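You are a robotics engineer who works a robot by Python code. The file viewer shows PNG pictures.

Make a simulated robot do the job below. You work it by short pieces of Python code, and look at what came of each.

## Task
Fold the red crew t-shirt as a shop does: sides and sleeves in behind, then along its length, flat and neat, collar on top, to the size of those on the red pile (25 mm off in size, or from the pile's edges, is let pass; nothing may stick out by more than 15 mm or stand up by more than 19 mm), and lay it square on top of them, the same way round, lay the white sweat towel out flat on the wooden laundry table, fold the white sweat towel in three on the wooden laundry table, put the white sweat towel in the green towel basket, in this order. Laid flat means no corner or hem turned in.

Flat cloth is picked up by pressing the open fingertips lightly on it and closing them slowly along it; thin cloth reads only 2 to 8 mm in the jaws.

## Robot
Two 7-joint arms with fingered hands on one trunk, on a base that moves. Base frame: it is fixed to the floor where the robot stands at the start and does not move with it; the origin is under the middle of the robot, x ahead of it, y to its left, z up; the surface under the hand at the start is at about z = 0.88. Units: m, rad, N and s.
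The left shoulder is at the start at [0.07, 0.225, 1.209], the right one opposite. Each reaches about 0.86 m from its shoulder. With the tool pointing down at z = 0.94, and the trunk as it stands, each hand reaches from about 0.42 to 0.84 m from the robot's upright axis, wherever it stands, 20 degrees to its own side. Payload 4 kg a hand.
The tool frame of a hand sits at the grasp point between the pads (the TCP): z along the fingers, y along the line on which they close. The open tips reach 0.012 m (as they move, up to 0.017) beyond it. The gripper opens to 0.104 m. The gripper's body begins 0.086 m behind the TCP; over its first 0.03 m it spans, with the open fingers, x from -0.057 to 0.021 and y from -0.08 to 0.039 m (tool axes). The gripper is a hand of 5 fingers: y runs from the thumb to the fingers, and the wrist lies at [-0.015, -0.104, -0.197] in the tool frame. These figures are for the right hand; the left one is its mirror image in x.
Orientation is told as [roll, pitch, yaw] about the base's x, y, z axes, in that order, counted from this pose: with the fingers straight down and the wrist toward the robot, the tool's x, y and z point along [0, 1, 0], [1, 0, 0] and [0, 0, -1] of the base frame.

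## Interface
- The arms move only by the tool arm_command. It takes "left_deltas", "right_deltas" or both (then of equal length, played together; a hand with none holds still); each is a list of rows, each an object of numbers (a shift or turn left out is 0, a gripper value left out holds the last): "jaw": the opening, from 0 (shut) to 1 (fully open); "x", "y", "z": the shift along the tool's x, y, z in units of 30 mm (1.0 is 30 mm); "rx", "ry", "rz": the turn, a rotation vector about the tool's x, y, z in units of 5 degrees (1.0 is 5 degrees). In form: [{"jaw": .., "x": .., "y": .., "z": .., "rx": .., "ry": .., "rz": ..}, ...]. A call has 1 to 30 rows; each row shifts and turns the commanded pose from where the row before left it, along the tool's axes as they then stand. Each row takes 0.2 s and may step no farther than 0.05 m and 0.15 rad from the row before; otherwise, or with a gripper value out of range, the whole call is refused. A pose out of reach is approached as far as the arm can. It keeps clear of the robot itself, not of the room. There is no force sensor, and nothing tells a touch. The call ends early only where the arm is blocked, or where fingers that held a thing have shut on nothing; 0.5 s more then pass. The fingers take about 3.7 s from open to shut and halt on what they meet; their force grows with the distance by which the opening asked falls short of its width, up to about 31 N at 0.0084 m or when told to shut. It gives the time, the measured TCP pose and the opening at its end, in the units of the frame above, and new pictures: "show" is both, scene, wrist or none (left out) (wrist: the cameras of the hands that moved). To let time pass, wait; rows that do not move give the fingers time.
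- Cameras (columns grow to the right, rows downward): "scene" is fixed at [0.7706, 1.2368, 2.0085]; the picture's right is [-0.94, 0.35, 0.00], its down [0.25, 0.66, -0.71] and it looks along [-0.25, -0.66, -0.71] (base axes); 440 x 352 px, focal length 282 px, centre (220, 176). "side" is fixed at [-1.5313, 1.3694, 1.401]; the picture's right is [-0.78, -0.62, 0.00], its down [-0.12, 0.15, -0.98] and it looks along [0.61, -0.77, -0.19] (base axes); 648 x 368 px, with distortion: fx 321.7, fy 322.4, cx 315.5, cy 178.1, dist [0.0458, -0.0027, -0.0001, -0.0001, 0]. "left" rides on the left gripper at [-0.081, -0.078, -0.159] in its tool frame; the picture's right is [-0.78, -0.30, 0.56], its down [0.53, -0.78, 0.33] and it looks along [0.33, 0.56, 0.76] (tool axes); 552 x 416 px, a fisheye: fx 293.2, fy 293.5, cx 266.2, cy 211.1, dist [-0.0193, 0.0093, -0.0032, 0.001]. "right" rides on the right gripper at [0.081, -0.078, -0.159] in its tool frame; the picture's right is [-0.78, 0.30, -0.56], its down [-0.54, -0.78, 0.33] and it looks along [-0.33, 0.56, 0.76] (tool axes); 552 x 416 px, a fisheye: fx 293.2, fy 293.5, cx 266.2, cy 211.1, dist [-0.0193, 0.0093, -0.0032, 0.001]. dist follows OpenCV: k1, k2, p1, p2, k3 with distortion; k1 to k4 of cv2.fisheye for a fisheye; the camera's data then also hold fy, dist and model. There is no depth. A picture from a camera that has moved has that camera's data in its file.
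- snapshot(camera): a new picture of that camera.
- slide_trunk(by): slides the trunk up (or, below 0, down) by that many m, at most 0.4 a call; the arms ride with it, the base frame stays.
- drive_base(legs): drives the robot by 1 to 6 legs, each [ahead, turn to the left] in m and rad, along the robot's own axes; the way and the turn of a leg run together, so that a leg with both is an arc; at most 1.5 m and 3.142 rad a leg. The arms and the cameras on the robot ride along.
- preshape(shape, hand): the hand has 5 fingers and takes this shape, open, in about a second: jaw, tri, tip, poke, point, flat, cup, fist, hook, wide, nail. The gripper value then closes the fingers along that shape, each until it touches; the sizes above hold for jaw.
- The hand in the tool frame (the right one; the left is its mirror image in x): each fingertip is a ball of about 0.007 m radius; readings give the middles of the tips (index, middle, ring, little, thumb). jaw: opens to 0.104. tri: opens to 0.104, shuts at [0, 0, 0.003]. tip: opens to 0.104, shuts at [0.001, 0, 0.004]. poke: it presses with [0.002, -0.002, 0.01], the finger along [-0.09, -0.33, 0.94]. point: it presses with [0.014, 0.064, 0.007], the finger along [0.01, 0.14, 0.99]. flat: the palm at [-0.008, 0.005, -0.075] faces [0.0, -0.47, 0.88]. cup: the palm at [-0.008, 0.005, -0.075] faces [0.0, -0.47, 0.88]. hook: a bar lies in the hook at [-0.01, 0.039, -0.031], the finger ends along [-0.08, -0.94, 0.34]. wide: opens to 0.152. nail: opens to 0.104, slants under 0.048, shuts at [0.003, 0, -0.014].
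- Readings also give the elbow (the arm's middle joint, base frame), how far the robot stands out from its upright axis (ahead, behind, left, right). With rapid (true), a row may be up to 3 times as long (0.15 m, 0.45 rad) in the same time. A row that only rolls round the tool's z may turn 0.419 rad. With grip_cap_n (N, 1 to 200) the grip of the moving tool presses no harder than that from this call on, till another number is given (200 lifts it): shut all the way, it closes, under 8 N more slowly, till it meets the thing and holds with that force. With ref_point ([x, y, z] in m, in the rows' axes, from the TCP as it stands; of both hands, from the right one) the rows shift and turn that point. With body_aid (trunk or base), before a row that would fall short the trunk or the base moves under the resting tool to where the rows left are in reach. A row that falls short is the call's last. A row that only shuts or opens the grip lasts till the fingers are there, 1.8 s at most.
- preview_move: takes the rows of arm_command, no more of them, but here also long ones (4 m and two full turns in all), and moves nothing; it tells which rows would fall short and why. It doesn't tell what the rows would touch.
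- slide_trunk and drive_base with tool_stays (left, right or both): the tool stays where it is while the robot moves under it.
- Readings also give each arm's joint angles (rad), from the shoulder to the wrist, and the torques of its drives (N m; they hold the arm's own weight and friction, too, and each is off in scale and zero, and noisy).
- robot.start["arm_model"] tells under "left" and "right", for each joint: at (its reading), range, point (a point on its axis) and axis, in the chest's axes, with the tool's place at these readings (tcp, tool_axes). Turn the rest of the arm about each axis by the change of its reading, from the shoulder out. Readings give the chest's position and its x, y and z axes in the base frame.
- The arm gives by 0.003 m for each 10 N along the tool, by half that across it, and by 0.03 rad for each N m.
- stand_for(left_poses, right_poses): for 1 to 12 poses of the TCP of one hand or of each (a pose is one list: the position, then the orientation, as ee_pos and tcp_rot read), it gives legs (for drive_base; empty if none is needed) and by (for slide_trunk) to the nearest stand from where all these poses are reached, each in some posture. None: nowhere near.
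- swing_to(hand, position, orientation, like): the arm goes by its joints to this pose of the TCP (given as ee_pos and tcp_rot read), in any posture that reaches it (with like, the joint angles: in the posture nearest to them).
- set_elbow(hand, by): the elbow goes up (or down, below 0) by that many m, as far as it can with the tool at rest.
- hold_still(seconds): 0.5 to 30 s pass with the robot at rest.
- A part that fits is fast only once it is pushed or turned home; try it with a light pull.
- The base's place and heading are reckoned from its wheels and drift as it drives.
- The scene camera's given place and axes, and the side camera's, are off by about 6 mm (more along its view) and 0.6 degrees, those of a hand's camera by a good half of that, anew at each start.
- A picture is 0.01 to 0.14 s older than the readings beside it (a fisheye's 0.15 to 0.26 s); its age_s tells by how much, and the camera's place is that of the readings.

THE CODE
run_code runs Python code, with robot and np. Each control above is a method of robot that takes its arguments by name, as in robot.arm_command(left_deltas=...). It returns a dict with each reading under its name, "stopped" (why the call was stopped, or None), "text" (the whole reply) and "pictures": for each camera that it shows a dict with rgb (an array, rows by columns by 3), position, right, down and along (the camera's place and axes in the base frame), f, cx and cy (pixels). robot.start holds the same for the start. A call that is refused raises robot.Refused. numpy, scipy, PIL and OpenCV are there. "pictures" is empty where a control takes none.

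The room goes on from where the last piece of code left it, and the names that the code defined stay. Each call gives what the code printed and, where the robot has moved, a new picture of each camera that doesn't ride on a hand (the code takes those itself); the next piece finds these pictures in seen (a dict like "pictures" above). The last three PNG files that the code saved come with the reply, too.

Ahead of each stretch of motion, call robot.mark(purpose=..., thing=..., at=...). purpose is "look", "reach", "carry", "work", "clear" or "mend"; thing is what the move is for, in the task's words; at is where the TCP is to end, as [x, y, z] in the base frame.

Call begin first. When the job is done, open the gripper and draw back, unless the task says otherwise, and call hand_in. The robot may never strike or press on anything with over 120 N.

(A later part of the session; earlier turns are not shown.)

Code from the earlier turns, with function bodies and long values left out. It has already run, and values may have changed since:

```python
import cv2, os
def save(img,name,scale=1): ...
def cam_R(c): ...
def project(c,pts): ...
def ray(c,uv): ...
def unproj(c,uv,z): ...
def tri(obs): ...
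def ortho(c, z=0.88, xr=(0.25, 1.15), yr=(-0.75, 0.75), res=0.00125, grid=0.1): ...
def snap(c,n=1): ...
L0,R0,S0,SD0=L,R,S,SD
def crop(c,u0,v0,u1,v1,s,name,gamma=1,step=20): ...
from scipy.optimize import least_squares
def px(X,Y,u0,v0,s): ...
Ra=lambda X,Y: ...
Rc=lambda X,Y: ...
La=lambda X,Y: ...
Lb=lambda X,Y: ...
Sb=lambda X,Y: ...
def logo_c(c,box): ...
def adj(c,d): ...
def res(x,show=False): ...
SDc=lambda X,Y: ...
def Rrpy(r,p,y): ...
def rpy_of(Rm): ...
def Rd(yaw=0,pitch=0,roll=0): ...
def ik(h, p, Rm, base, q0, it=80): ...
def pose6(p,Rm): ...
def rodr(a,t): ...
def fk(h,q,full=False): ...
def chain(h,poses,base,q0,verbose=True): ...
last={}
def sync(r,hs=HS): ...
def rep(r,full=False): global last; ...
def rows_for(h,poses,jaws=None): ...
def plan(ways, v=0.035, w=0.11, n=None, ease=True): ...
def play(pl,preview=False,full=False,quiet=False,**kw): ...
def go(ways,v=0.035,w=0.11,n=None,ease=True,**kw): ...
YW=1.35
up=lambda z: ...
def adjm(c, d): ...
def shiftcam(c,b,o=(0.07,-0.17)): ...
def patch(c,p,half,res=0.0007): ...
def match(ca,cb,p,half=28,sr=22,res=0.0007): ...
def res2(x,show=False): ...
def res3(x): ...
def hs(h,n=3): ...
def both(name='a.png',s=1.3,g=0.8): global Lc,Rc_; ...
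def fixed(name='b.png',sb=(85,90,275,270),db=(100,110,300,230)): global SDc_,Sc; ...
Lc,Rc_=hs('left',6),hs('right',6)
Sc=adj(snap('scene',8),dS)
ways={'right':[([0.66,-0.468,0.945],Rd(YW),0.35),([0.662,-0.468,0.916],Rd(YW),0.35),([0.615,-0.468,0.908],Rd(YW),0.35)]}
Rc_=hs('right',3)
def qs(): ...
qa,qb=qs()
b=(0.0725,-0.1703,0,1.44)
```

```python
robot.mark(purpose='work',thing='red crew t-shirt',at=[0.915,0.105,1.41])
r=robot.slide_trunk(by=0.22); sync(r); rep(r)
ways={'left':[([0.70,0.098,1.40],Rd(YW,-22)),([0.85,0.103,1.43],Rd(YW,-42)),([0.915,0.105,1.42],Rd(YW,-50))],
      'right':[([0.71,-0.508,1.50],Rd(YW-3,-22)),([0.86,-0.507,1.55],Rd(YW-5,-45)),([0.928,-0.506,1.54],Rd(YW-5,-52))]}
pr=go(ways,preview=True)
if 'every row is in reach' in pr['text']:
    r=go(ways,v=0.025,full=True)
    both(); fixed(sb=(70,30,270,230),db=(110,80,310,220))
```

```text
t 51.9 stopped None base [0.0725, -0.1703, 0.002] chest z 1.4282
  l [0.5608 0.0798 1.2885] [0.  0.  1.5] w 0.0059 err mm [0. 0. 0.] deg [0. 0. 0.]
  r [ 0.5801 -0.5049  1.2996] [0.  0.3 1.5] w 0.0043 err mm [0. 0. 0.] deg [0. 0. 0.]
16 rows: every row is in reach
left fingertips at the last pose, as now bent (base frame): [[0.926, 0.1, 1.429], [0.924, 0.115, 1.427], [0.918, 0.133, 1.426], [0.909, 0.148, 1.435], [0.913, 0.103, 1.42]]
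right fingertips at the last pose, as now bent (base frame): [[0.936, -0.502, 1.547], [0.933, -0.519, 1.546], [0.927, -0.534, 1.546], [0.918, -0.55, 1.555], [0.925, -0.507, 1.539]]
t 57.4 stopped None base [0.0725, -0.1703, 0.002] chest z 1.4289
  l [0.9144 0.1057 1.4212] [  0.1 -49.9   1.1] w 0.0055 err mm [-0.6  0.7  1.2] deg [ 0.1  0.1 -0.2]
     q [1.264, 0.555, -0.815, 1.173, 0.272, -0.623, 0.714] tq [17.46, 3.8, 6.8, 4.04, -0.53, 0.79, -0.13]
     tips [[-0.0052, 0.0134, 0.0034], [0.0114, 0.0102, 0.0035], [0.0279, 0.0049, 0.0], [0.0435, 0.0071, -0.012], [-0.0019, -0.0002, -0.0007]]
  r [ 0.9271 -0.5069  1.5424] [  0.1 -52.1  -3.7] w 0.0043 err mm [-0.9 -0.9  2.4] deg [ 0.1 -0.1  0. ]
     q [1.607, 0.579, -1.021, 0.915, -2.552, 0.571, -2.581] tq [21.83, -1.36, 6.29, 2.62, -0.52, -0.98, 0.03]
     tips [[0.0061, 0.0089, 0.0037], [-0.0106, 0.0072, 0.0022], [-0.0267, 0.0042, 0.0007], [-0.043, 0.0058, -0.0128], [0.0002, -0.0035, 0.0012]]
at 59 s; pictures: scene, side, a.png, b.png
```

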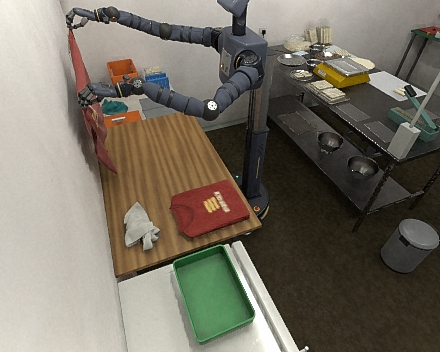

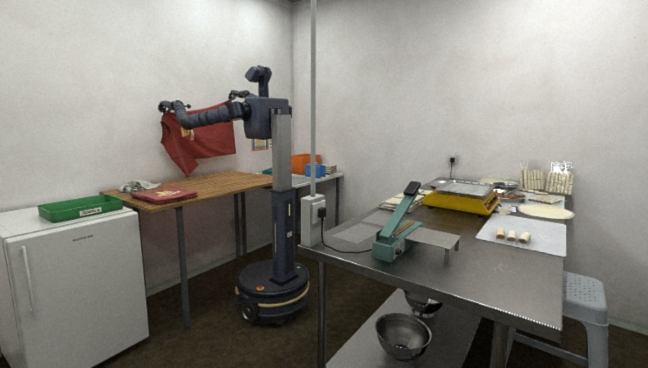

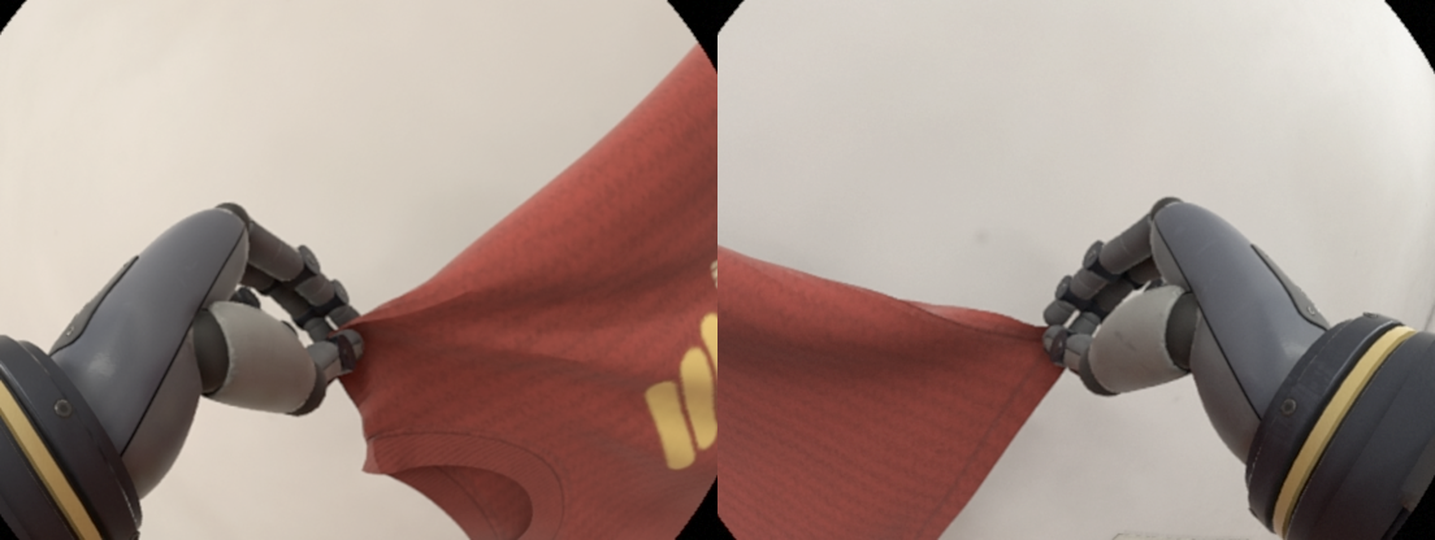

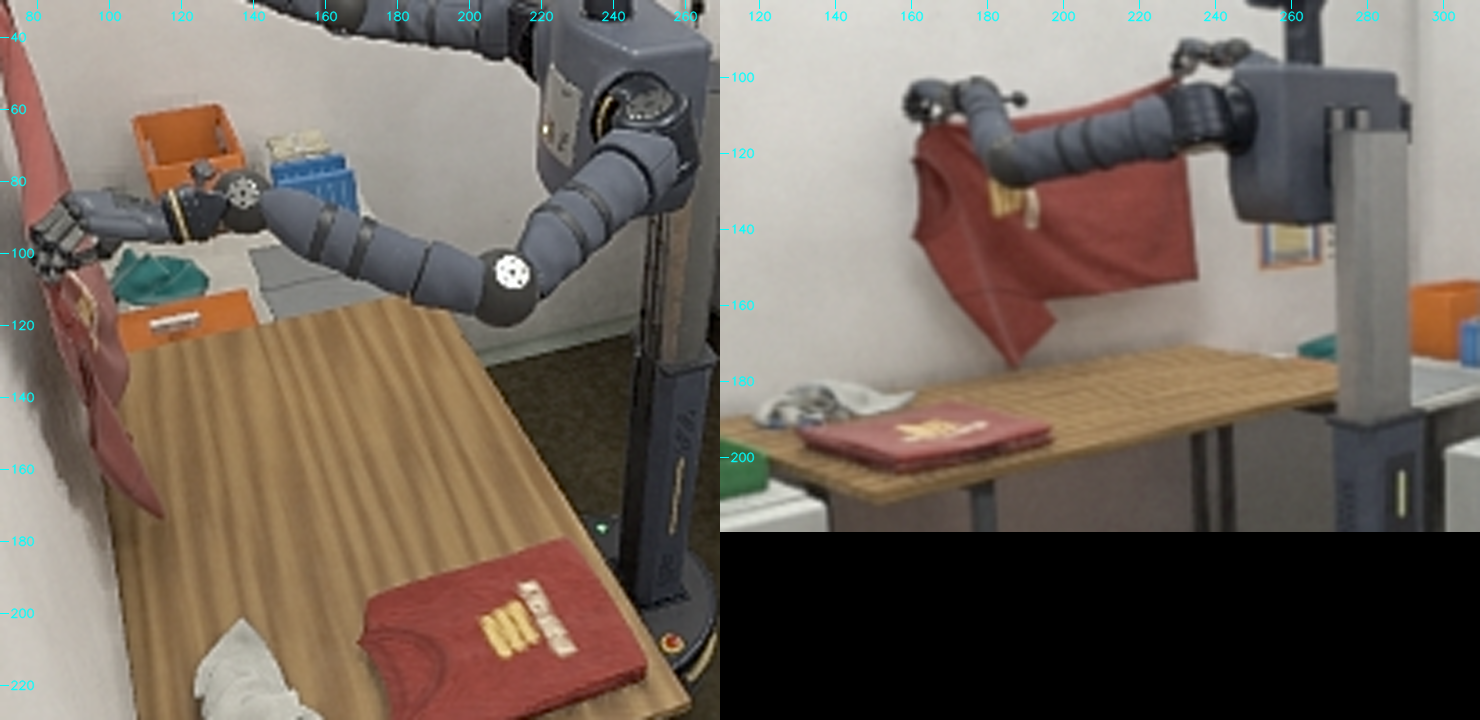

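```python
# refine side camera from known points
kp=[((0.9812,0.5684,0.882),SDc(318,249)),((0.2879,0.55,0.882),SDc(527,324)),((0.3211,-0.5721,0.882),SDc(1066,197)),((0.6267,-0.0457,0.882),SDc(760,214)),((0.4834,0.3722,0.914),SDc(578,250)),((0.8337,0.215,0.91),SDc(563,214))]
f=lambda d:np.r_[d[:3]/0.006,d[3:]/0.008,np.concatenate([(project(adj(SD0,d),np.array(p))-uv)/0.7 for p,uv in kp])]
dSD=least_squares(f,np.zeros(6)).x; print(dSD.round(4),f(dSD)[6:].round(1))
SDa=adj(SDc_,dSD)
print('tip',tri([(Sc,np.array([115.2,173.3])),(SDa,np.array([187,176.6]))]))
def on_x(c,uv,x):
    d=ray(c,uv); p=np.array(c['position']); return p+d*((x-p[0])/d[:,0])[:,None]
print(on_x(SDa,[[235,153],[193.5,158.5],[197.5,164],[160.3,142],[159.5,120]],0.92).round(3))
```

```text
[ 0.0021 -0.0037  0.0025 -0.0031 -0.0024 -0.0019] [-0.6  0.5  0.1 -1.8 -1.2 -0.5 -0.6  1.4  0.6  1.   1.6 -0.8]
tip (array([ 0.91368989, -0.03526732,  0.90802678]), [array([0. , 0.1]), array([ 0., -0.])])
[[ 0.92  -0.531  1.057]
 [ 0.92  -0.108  1.049]
 [ 0.92  -0.141  0.999]
 [ 0.92   0.152  1.201]
 [ 0.92   0.142  1.364]]
at 59 s; pictures: none, as the robot has not moved
```

```python
robot.mark(purpose='work',thing='red crew t-shirt',at=[0.46,0.10,0.935])
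ways={'left':[([0.90,0.105,1.385],Rd(YW,-48)),([0.68,0.10,1.165],Rd(YW,-20)),([0.455,0.097,0.935],Rd(YW,8))],
      'right':[([0.913,-0.507,1.505],Rd(YW-5,-48)),([0.693,-0.513,1.285],Rd(YW-2,-18)),([0.468,-0.517,1.055],Rd(YW,14))]}
pr=go(ways,preview=True)
if 'every row is in reach' in pr['text']:
    r=go(ways,v=0.028,full=True)
    both(); fixed()
    save(ortho(Sc,0.885,(0.25,1.05),(-0.62,0.3),0.001,0.05),'c.png')
```

```text
22 rows: every row is in reach
left fingertips at the last pose, as now bent (base frame): [[0.468, 0.092, 0.93], [0.464, 0.108, 0.931], [0.459, 0.125, 0.935], [0.463, 0.14, 0.947], [0.455, 0.095, 0.937]]
right fingertips at the last pose, as now bent (base frame): [[0.476, -0.51, 1.05], [0.475, -0.527, 1.051], [0.473, -0.543, 1.055], [0.478, -0.559, 1.066], [0.465, -0.516, 1.056]]
t 64.8 stopped None base [0.0725, -0.1703, 0.002] chest z 1.4286
  l [0.4547 0.0975 0.9362] [0.1 8.  1.3] w 0.0039 err mm [-0.3  0.5  1.2] deg [ 0.1  0.  -0. ]
     q [0.225, 1.063, -1.005, 2.035, 0.258, -0.99, 1.173] tq [6.11, 10.19, 5.43, 4.14, -0.47, -0.05, -0.11]
     tips [[-0.0073, 0.013, 0.005], [0.0114, 0.0102, 0.0035], [0.0277, 0.0043, 0.0001], [0.0435, 0.0071, -0.012], [-0.0031, -0.0013, -0.0002]]
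  r [ 0.4687 -0.5168  1.056 ] [ 0.1 13.7  1.1] w 0.0043 err mm [0.7 0.2 1. ] deg [ 0.1 -0.3 -0.3]
     q [0.81, 1.435, -1.319, 2.152, -2.288, 0.935, -2.22] tq [7.84, 7.19, 7.19, 1.82, -0.4, -0.22, 0.01]
     tips [[0.0061, 0.0089, 0.0037], [-0.0106, 0.0072, 0.0022], [-0.0267, 0.0042, 0.0007], [-0.043, 0.0058, -0.0128], [0.0002, -0.0035, 0.0012]]
at 65 s; pictures: scene, side, a.png, b.png, c.png
```

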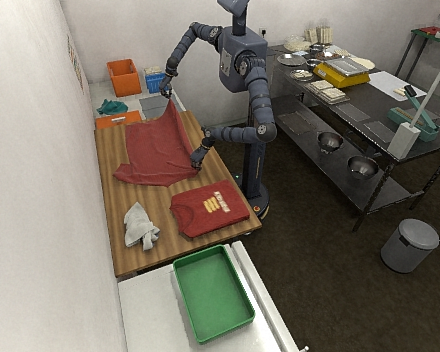

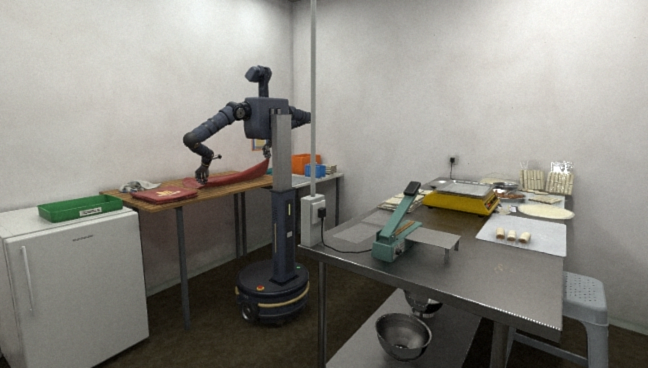

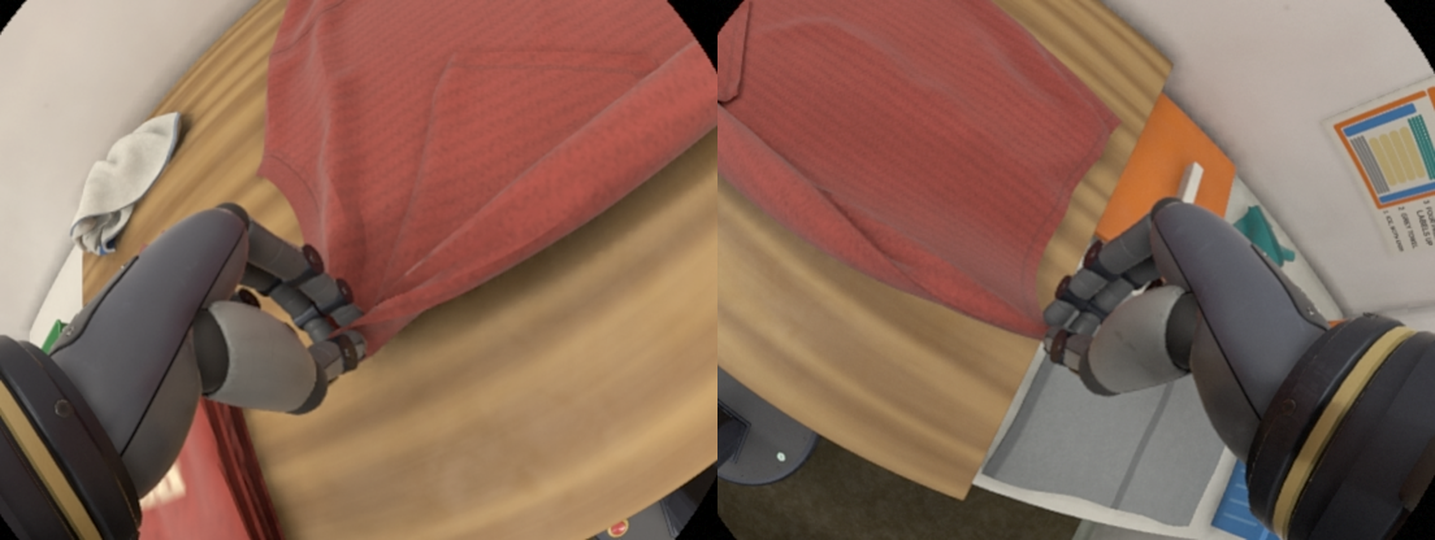

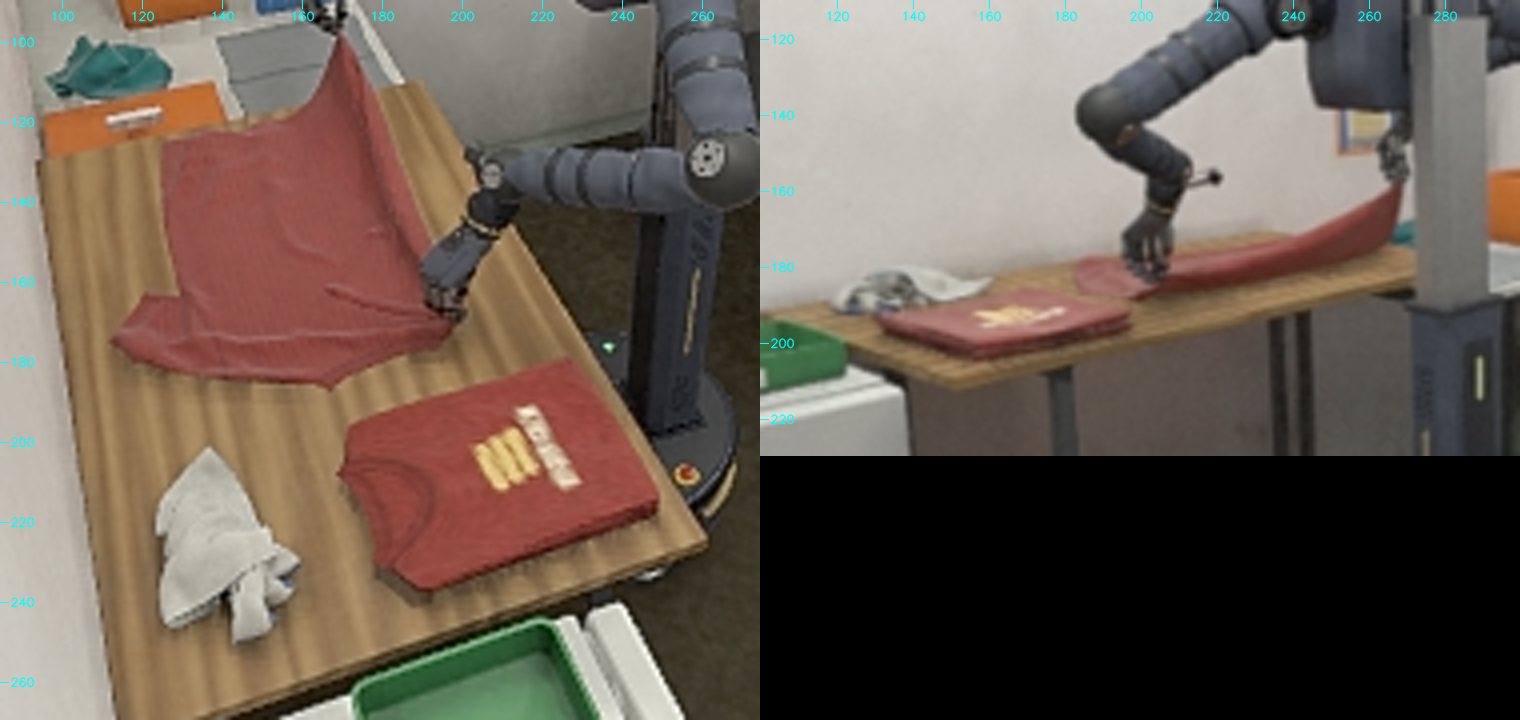

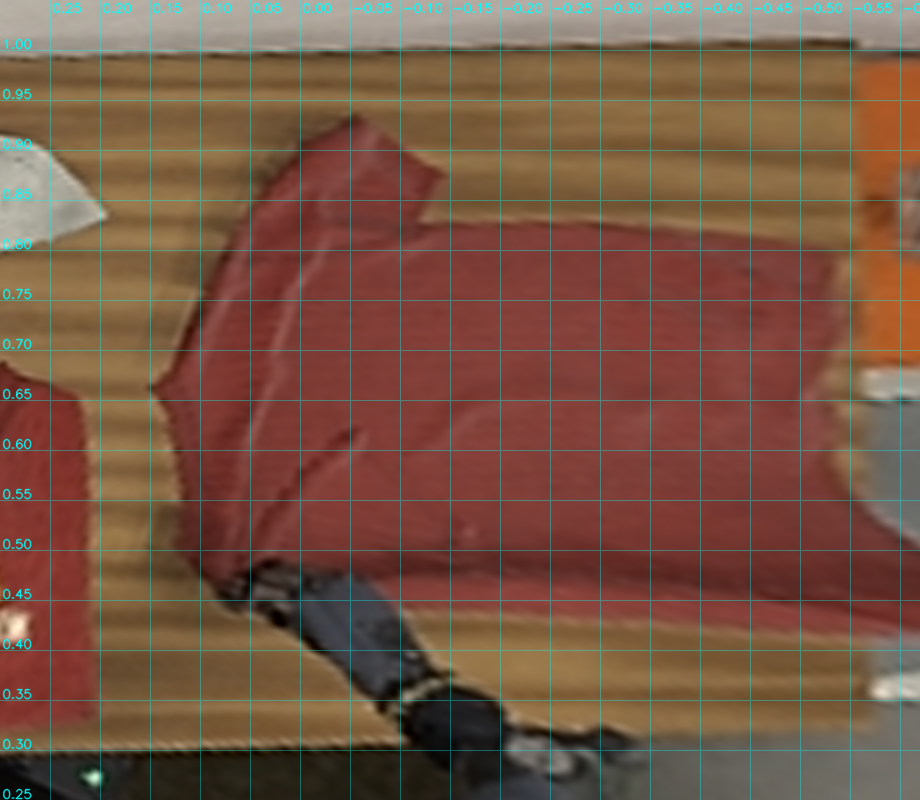

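```python
ways={'left':[([0.445,0.112,0.905],Rd(YW,4))],
      'right':[([0.425,-0.512,0.995],Rd(YW,16))]}
r=go(ways,v=0.015)
r=go({'left':[([0.44,0.114,0.908],Rd(YW,4),0.45)]},n=7,ease=False)
r=go({'left':[([0.445,0.125,0.96],Rd(YW,2),0.6),([0.53,0.09,1.03],Rd(YW,0),0.6)]},v=0.025,full=True)
both(); fixed()
G=lambda im,g=0.7:255*(im/255.)**g
save(G(np.hstack([ortho(Lc,0.886,(0.35,0.98),(-0.35,0.25),0.0009,0.05),ortho(Sc,0.886,(0.35,0.98),(-0.6,0.25),0.0009,0.05)])),'c.png')
```

```text
t 67.0 stopped None base [0.0725, -0.1703, 0.002] chest z 1.4291
  l [0.445  0.1119 0.9062] [0.1 4.1 1.2] w 0.0039 err mm [ 0.  -0.1  1.2] deg [ 0.1  0.1 -0.2]
  r [ 0.4259 -0.5121  0.996 ] [ 0.2 15.3  1.1] w 0.0043 err mm [ 0.9 -0.1  1. ] deg [ 0.2 -0.7 -0.3]
t 70.0 stopped None base [0.0725, -0.1703, 0.002] chest z 1.4291
  l [0.4405 0.1138 0.9088] [0.1 4.2 1.2] w 0.0456 err mm [ 0.5 -0.2  0.8] deg [ 0.1  0.2 -0.2]
  r [ 0.4263 -0.512   0.9963] [ 0.2 15.3  1.2] w 0.0043 err mm [1.3 0.  1.3] deg [ 0.2 -0.7 -0.2]
t 72.4 stopped None base [0.0725, -0.1703, 0.002] chest z 1.4288
  l [0.5302 0.0904 1.0308] [ 0.1 -0.1  1.2] w 0.062 err mm [0.2 0.4 0.8] deg [ 0.1 -0.1 -0.1]
     q [0.417, 1.073, -0.935, 2.121, 0.365, -1.105, 1.11] tq [7.5, 9.01, 6.81, 3.71, -0.81, 0.24, -0.06]
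     tips [[-0.0055, 0.038, 0.0033], [0.0109, 0.0377, 0.0044], [0.0279, 0.0396, -0.0004], [0.0431, 0.0405, -0.0116], [-0.0001, -0.0388, 0.0024]]
  r [ 0.4262 -0.5118  0.9962] [ 0.4 15.8  1.2] w 0.0043 err mm [1.2 0.2 1.2] deg [ 0.4 -0.2 -0.3]
     q [0.672, 1.41, -1.4, 2.136, -2.485, 0.838, -2.086] tq [6.97, 9.2, 6.22, 2.4, -0.36, -0.19, 0.0]
     tips [[0.0061, 0.0089, 0.0037], [-0.0106, 0.0072, 0.0022], [-0.0267, 0.0042, 0.0007], [-0.043, 0.0058, -0.0128], [0.0002, -0.0035, 0.0012]]
at 72 s; pictures: scene, side, a.png, b.png, c.png
```

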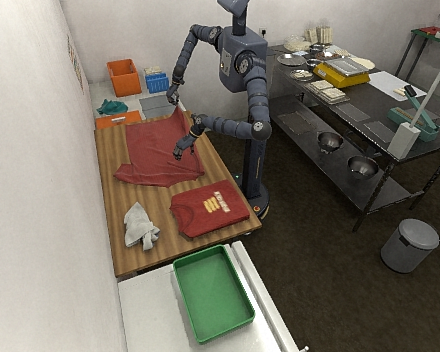

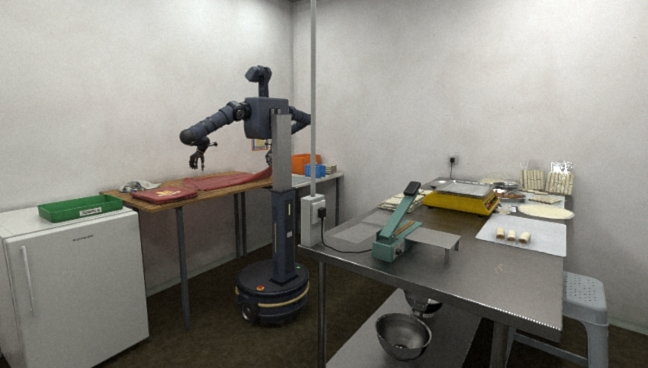

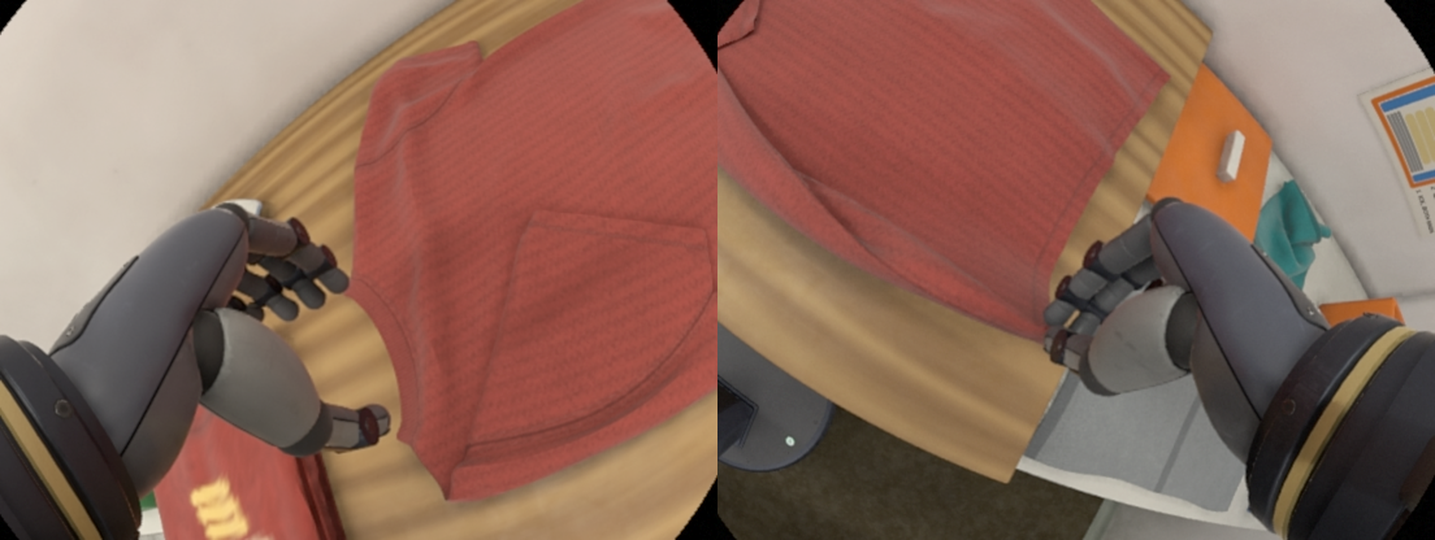

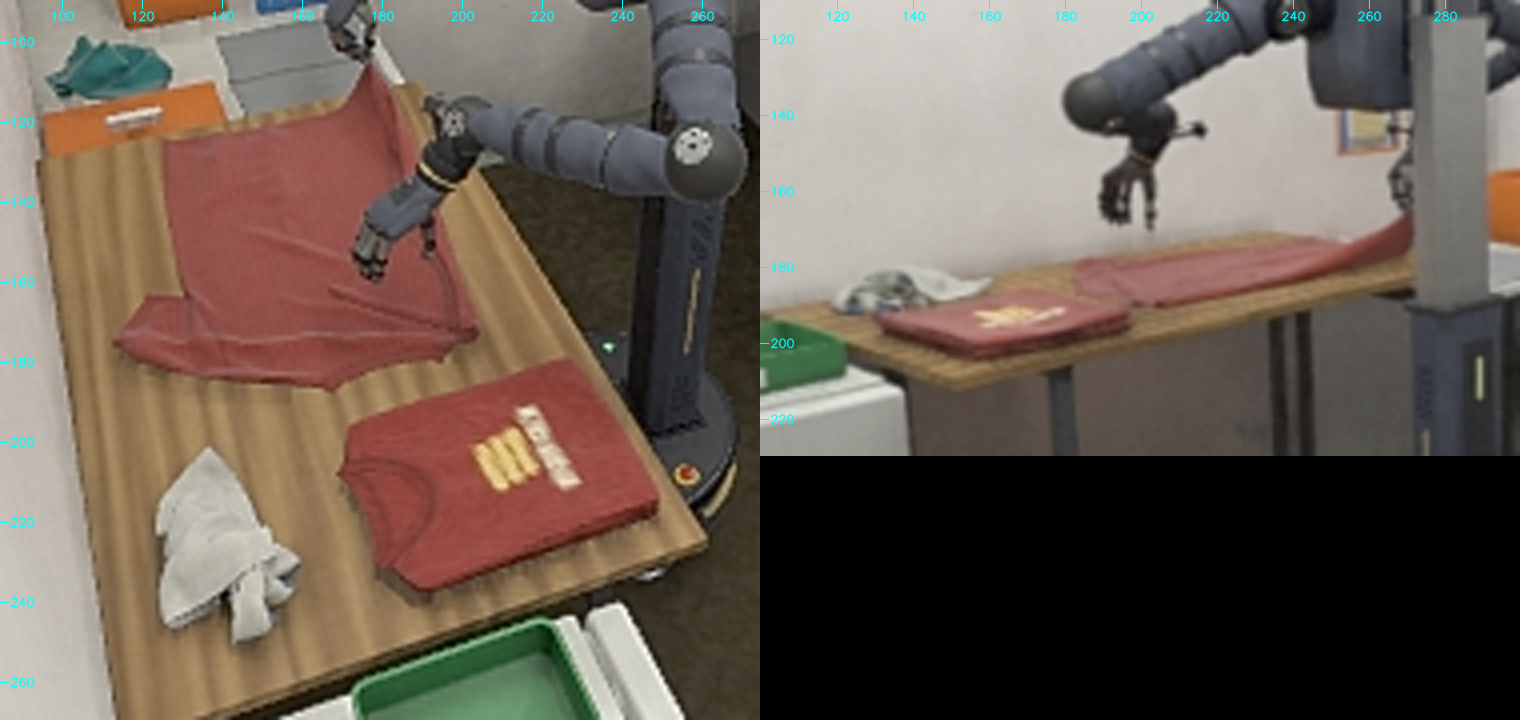

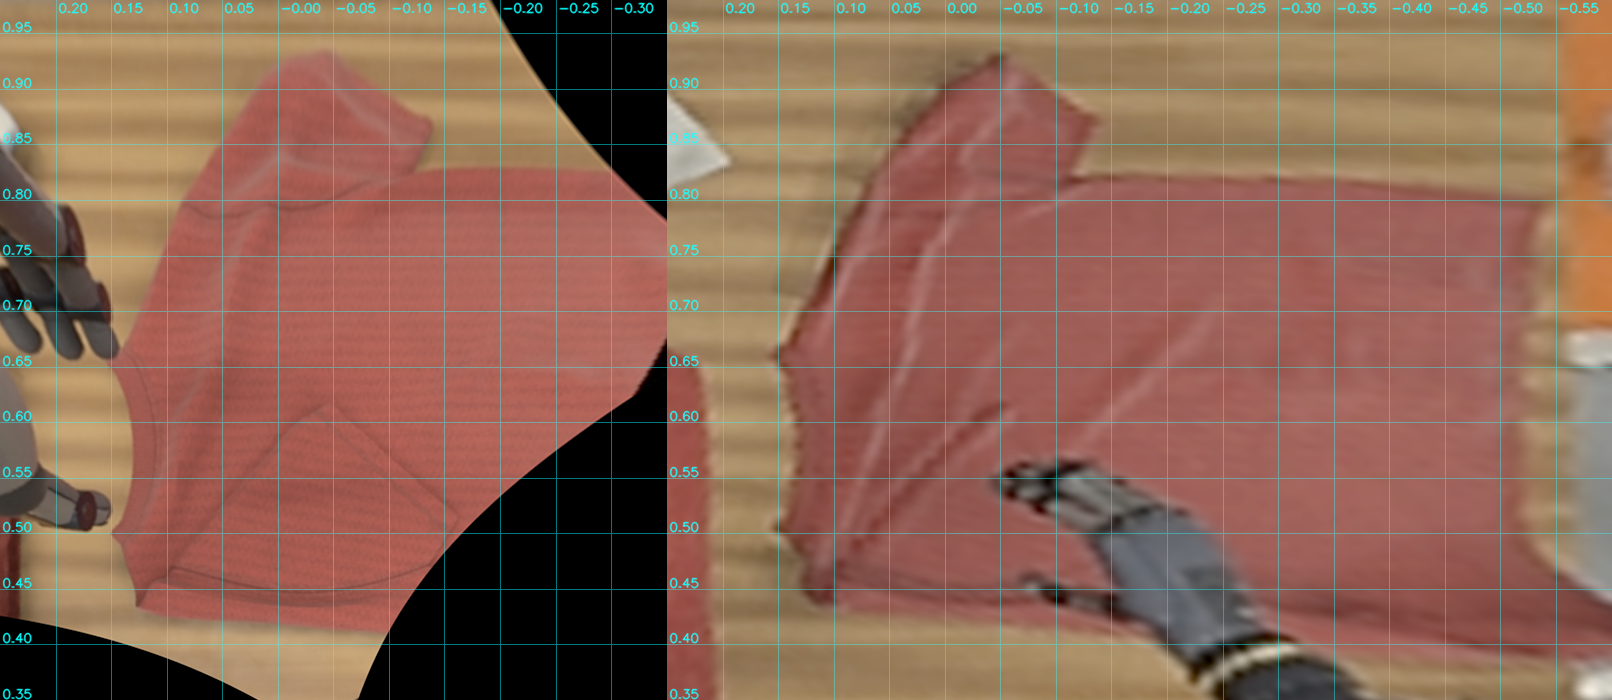

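```python
save(G(ortho(Rc_,0.885,(0.35,0.92),(-0.62,-0.02),0.0006,0.05)),'c.png')
```

```text
at 72 s; pictures: c.png
```

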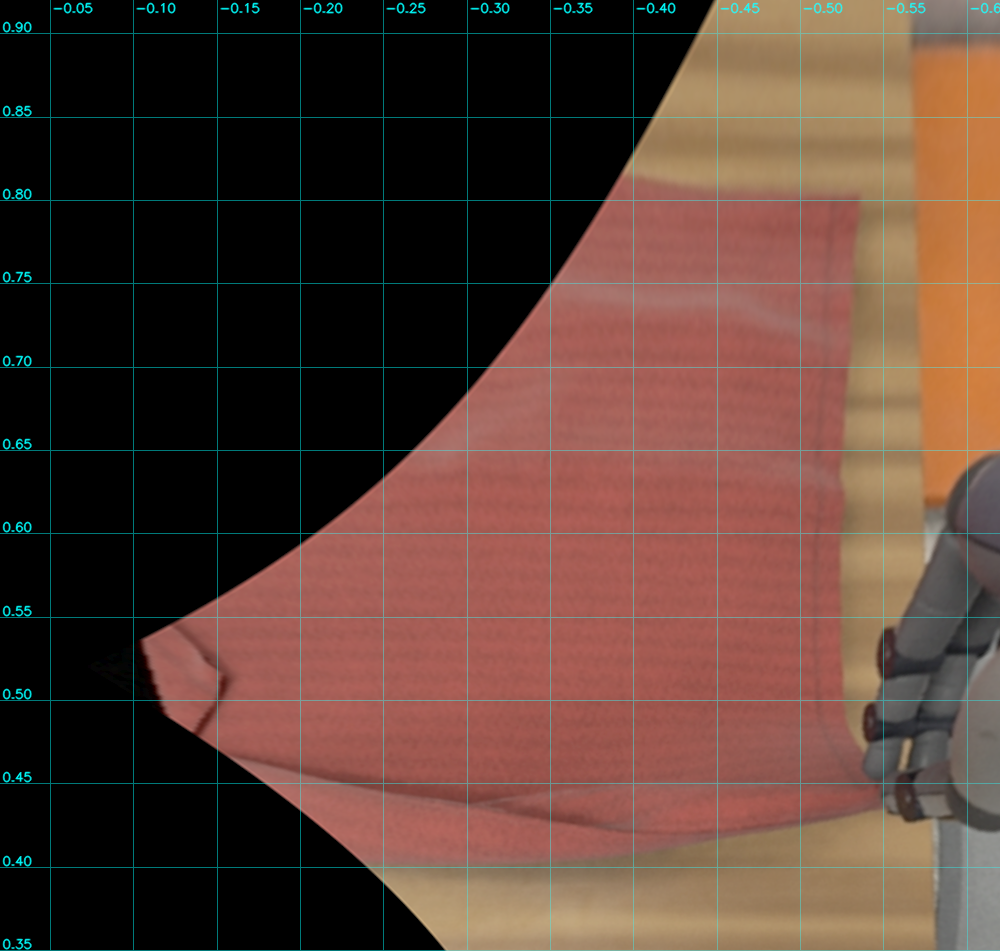

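```python
robot.mark(purpose='reach',thing='red crew t-shirt',at=[0.572,-0.029,0.894])
p=np.array([0.572,-0.030,0.8938]); Rm=Rd(-35)
r=go({'left':[(p+up(0.035),Rm,0.36),(p,Rm,0.36)]},v=0.025,full=True)
Lc=hs('left'); crop(Lc,200,130,420,350,3,'c.png',0.6)
r=go({'left':[(p,Rm,0.0)]},n=7,ease=False,full=True,grip_cap_n=10)
robot.mark(purpose='work',thing='red crew t-shirt',at=[0.61,-0.012,0.91])
ways={'left':[([0.575,-0.022,0.935],Rd(-30)),([0.608,-0.010,0.912],Rd(-22))],
      'right':[([0.475,-0.513,0.965],Rd(YW,12)),([0.522,-0.512,0.910],Rd(YW,10))]}
r=go(ways,v=0.018,full=True)
both(); fixed()
```

```text
t 75.0 stopped None base [0.0725, -0.1703, 0.002] chest z 1.4288
  l [ 0.5721 -0.03    0.8954] [  0.   -0.1 -35.2] w 0.0382 err mm [0.1 0.  1.6] deg [-0.1 -0.1 -0.2]
     q [0.581, 0.695, -1.239, 1.548, 0.572, -0.606, 0.41] tq [9.04, 5.47, 5.95, 4.32, -0.21, 0.45, -0.03]
     tips [[-0.0057, 0.0254, 0.0043], [0.011, 0.0259, 0.0042], [0.0281, 0.026, 0.0008], [0.0435, 0.0286, -0.0124], [-0.0001, -0.0252, 0.0028]]
  r [ 0.4258 -0.5118  0.9962] [ 0.4 15.7  1.2] w 0.0043 err mm [0.8 0.2 1.2] deg [ 0.4 -0.3 -0.3]
     q [0.672, 1.41, -1.4, 2.136, -2.487, 0.838, -2.084] tq [6.05, 7.87, 6.14, 2.19, -0.4, -0.22, 0.01]
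     tips [[0.0061, 0.0089, 0.0037], [-0.0106, 0.0072, 0.0022], [-0.0267, 0.0042, 0.0007], [-0.043, 0.0058, -0.0128], [0.0002, -0.0035, 0.0012]]
t 77.1 stopped None base [0.0725, -0.1703, 0.002] chest z 1.4288
  l [ 0.572 -0.03   0.895] [ -0.1  -0.1 -35.2] w 0.0148 err mm [0.  0.  1.2] deg [-0.2 -0.  -0.2]
     q [0.581, 0.695, -1.239, 1.548, 0.571, -0.606, 0.412] tq [9.8, 5.06, 5.62, 4.27, -0.21, 0.63, -0.05]
     tips [[-0.005, 0.0112, 0.0016], [0.0111, 0.0119, 0.0023], [0.0272, 0.0084, -0.0007], [0.0418, 0.0123, -0.0127], [-0.0007, -0.0035, -0.0004]]
  r [ 0.4261 -0.5117  0.9961] [ 0.4 15.8  1.2] w 0.0043 err mm [1.1 0.3 1.1] deg [ 0.4 -0.2 -0.3]
     q [0.672, 1.41, -1.4, 2.136, -2.487, 0.838, -2.084] tq [6.62, 8.31, 6.15, 2.43, -0.39, -0.21, 0.0]
     tips [[0.0061, 0.0089, 0.0037], [-0.0106, 0.0072, 0.0022], [-0.0267, 0.0042, 0.0007], [-0.043, 0.0058, -0.0128], [0.0002, -0.0035, 0.0012]]
t 79.5 stopped None base [0.0725, -0.1703, 0.002] chest z 1.4284
  l [ 0.6081 -0.0097  0.9127] [  0.2   0.1 -22. ] w 0.0094 err mm [0.1 0.3 0.7] deg [ 0.2  0.  -0. ]
     q [0.565, 0.661, -1.119, 1.532, 0.461, -0.738, 0.602] tq [10.01, 4.76, 6.66, 4.75, -0.41, 0.5, 0.0]
     tips [[-0.006, 0.0097, 0.0034], [0.0109, 0.0106, 0.0027], [0.0283, 0.0081, -0.0002], [0.0426, 0.0089, -0.0116], [-0.0007, -0.0035, -0.0004]]
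  r [ 0.5239 -0.5115  0.9117] [0.1 9.8 1.3] w 0.0043 err mm [1.9 0.5 1.7] deg [ 0.1 -0.2 -0.1]
     q [0.693, 1.107, -1.44, 1.696, -2.583, 0.672, -2.101] tq [9.59, 8.04, 7.02, 2.36, -0.42, -0.23, 0.04]
     tips [[0.0061, 0.0089, 0.0037], [-0.0108, 0.0059, 0.0023], [-0.0267, 0.0042, 0.0007], [-0.043, 0.0058, -0.0128], [0.0002, -0.0035, 0.0012]]
at 80 s; pictures: scene, side, c.png, a.png, b.png
```

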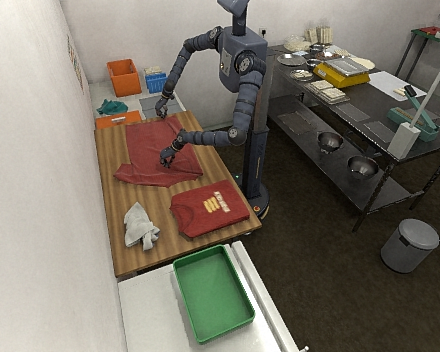

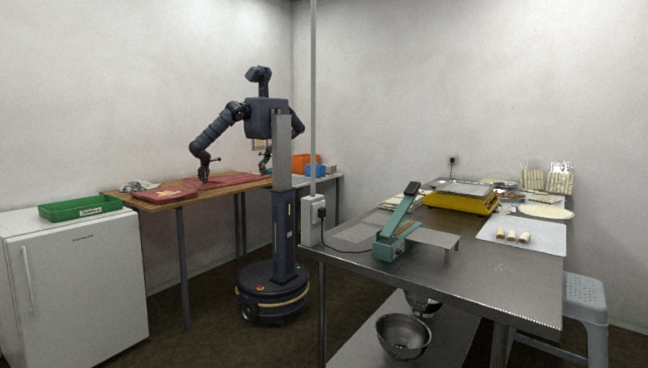

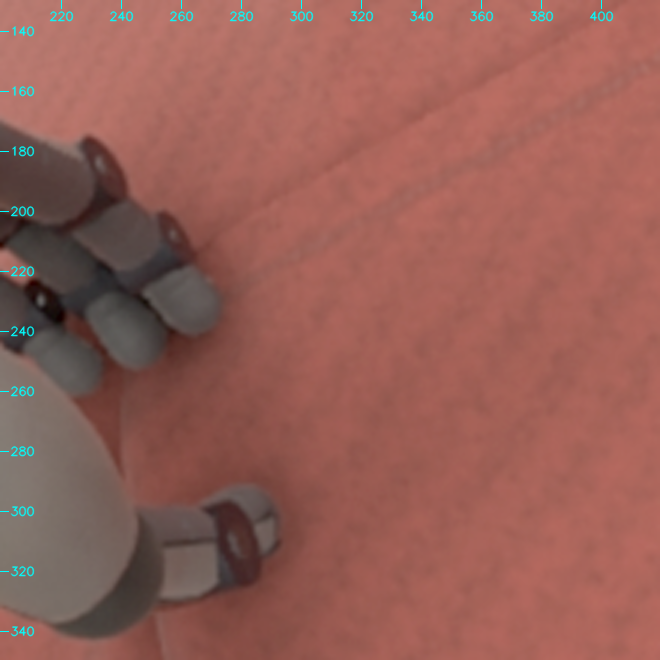

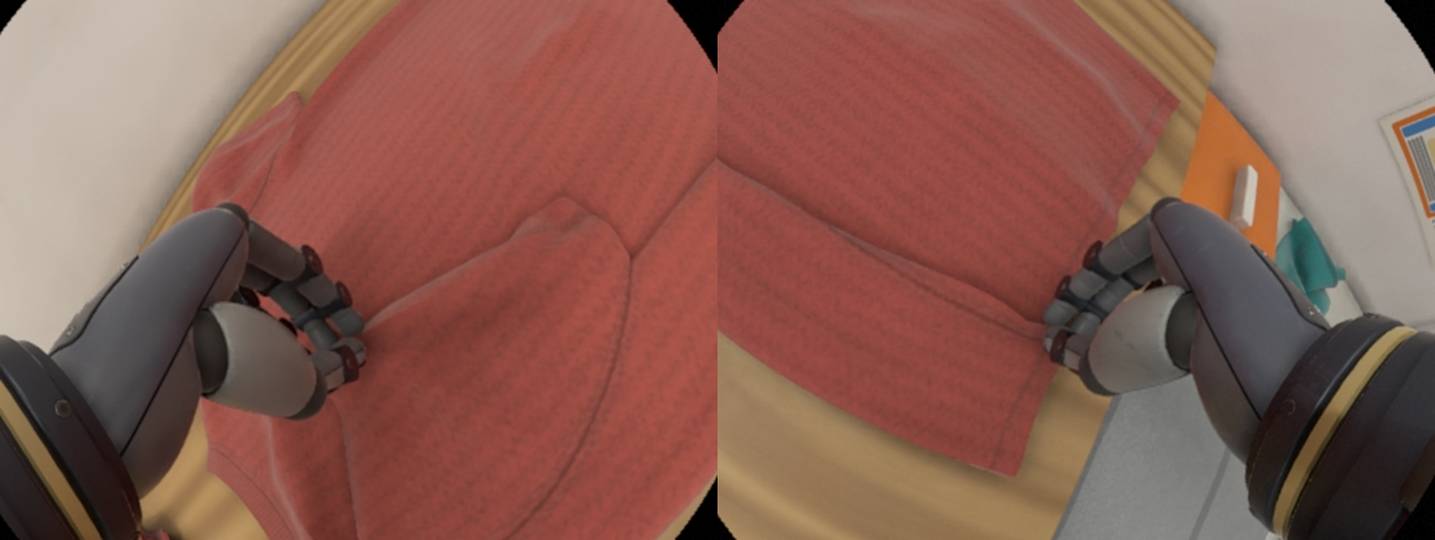

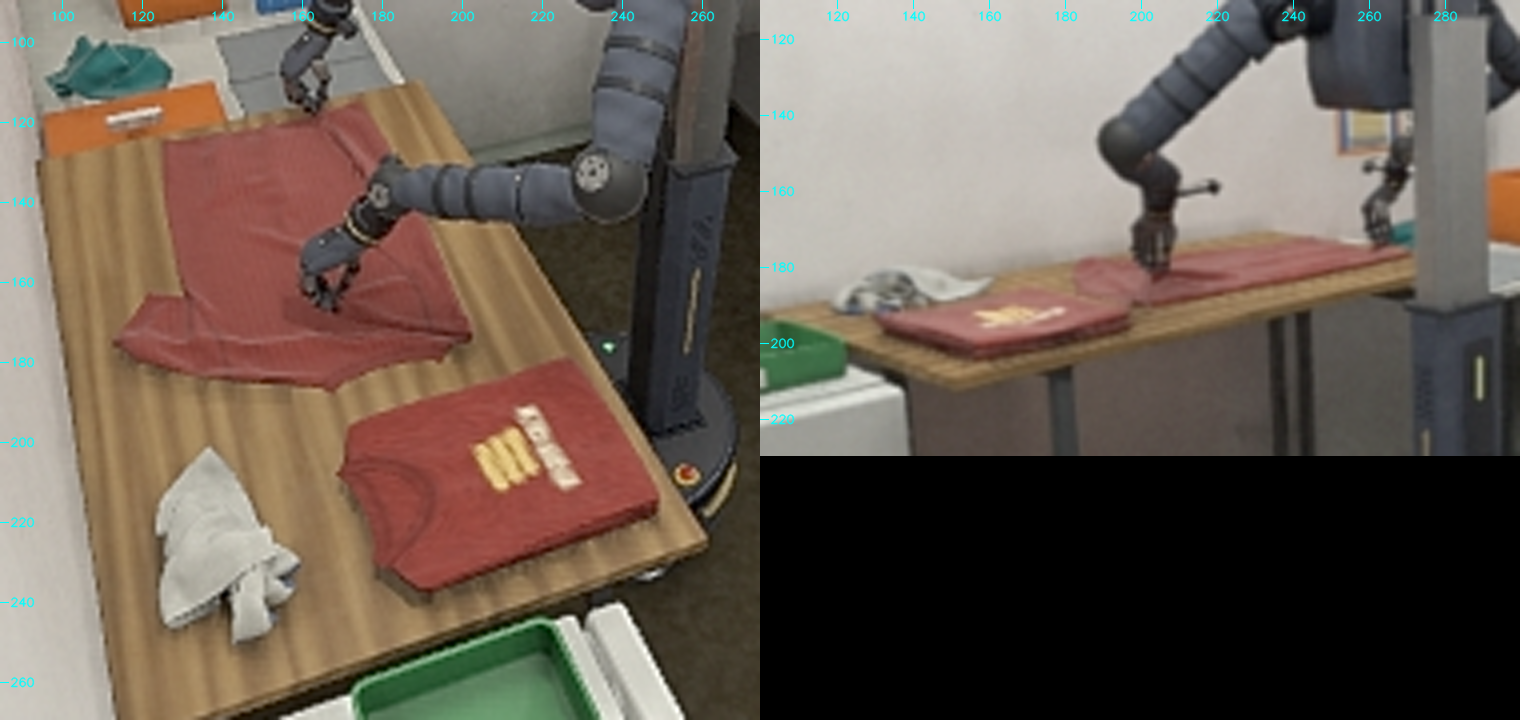

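```python
def tops(z=0.886,xr=(0.35,0.98),yr=(-0.6,0.25),res=0.0008,name='c.png'):
    a=ortho(Lc,z,xr,yr,res,0); b=ortho(Rc_,z,xr,yr,res,0); ys=np.arange(yr[1],yr[0],-res)
    mid=(Lc['position'][1]+Rc_['position'][1])/2
    useL=(ys>mid)[None,:]&(a.sum(-1)>25)|(b.sum(-1)<=25)
    im=np.where(useL[...,None],a,b); s=ortho(Sc,z,xr,yr,res,0); im=np.where((im.sum(-1)<=25)[...,None],s,im)
    im=np.ascontiguousarray(G(im).astype(np.uint8)); ov=im.copy()
    for x in np.arange(np.ceil(xr[0]/.05)*.05,xr[1],.05):
        r_=int(round((xr[1]-x)/res)); cv2.line(ov,(0,r_),(im.shape[1],r_),(0,255,255),1); cv2.putText(im,'%.2f'%x,(2,r_-2),0,0.42,(0,255,255),1,cv2.LINE_AA)
    for y in np.arange(np.ceil(yr[0]/.05)*.05,yr[1],.05):
        r_=int(round((yr[1]-y)/res)); cv2.line(ov,(r_,0),(r_,im.shape[0]),(0,255,255),1); cv2.putText(im,'%.2f'%y,(r_+2,12),0,0.42,(0,255,255),1,cv2.LINE_AA)
    save(cv2.addWeighted(ov,0.3,im,0.7,0),name)
tops()
```

```text
at 80 s; pictures: c.png
```

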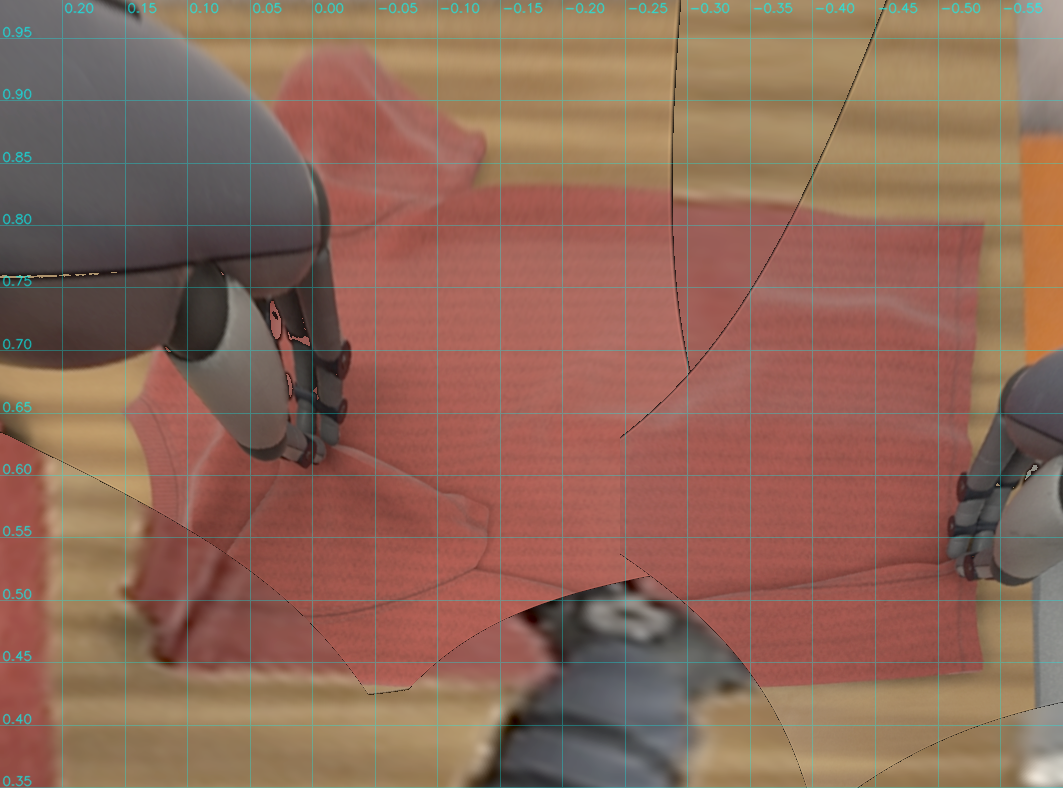

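```python
robot.mark(purpose='clear',thing='red crew t-shirt',at=[0.68,0.0,1.02])
ways={'left':[([0.620,-0.010,0.910],Rd(-22),0.0),([0.628,-0.012,0.912],Rd(-22),0.4),([0.645,-0.005,0.95],Rd(-22),0.45),([0.68,0.02,1.02],Rd(-15),0.4)],
      'right':[([0.522,-0.516,0.908],Rd(YW,10),0.0),([0.532,-0.516,0.910],Rd(YW,10),0.4),([0.55,-0.52,0.95],Rd(YW,8),0.45),([0.62,-0.50,1.02],Rd(YW,0),0.4)]}
r=go(ways,v=0.025,full=True)
both(); fixed(); tops()
```

```text
t 83.9 stopped None base [0.0725, -0.1703, 0.002] chest z 1.429
  l [0.6803 0.0206 1.0224] [ -0.2   0.  -15.3] w 0.0413 err mm [0.3 0.6 2.4] deg [-0.2  0.  -0.3]
     q [0.784, 0.698, -1.056, 1.548, 0.672, -0.937, 0.562] tq [12.92, 5.03, 7.34, 4.29, -0.27, 0.56, -0.03]
     tips [[-0.006, 0.0281, 0.0045], [0.011, 0.0282, 0.0034], [0.0282, 0.0284, -0.0002], [0.0434, 0.0307, -0.0119], [-0.0003, -0.0281, 0.0025]]
  r [ 0.6214 -0.5003  1.021 ] [ 0.1 -0.4  1.2] w 0.0413 err mm [ 1.4 -0.3  1. ] deg [ 0.1 -0.4 -0.1]
     q [0.876, 1.103, -1.342, 1.74, -2.499, 0.768, -2.187] tq [11.6, 5.29, 7.83, 1.82, -0.51, -0.51, 0.02]
     tips [[0.006, 0.0277, 0.0033], [-0.0105, 0.0283, 0.004], [-0.0269, 0.0294, 0.0002], [-0.0429, 0.0314, -0.0123], [-0.0004, -0.0286, 0.0025]]
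at 84 s; pictures: scene, side, a.png, b.png, c.png
```

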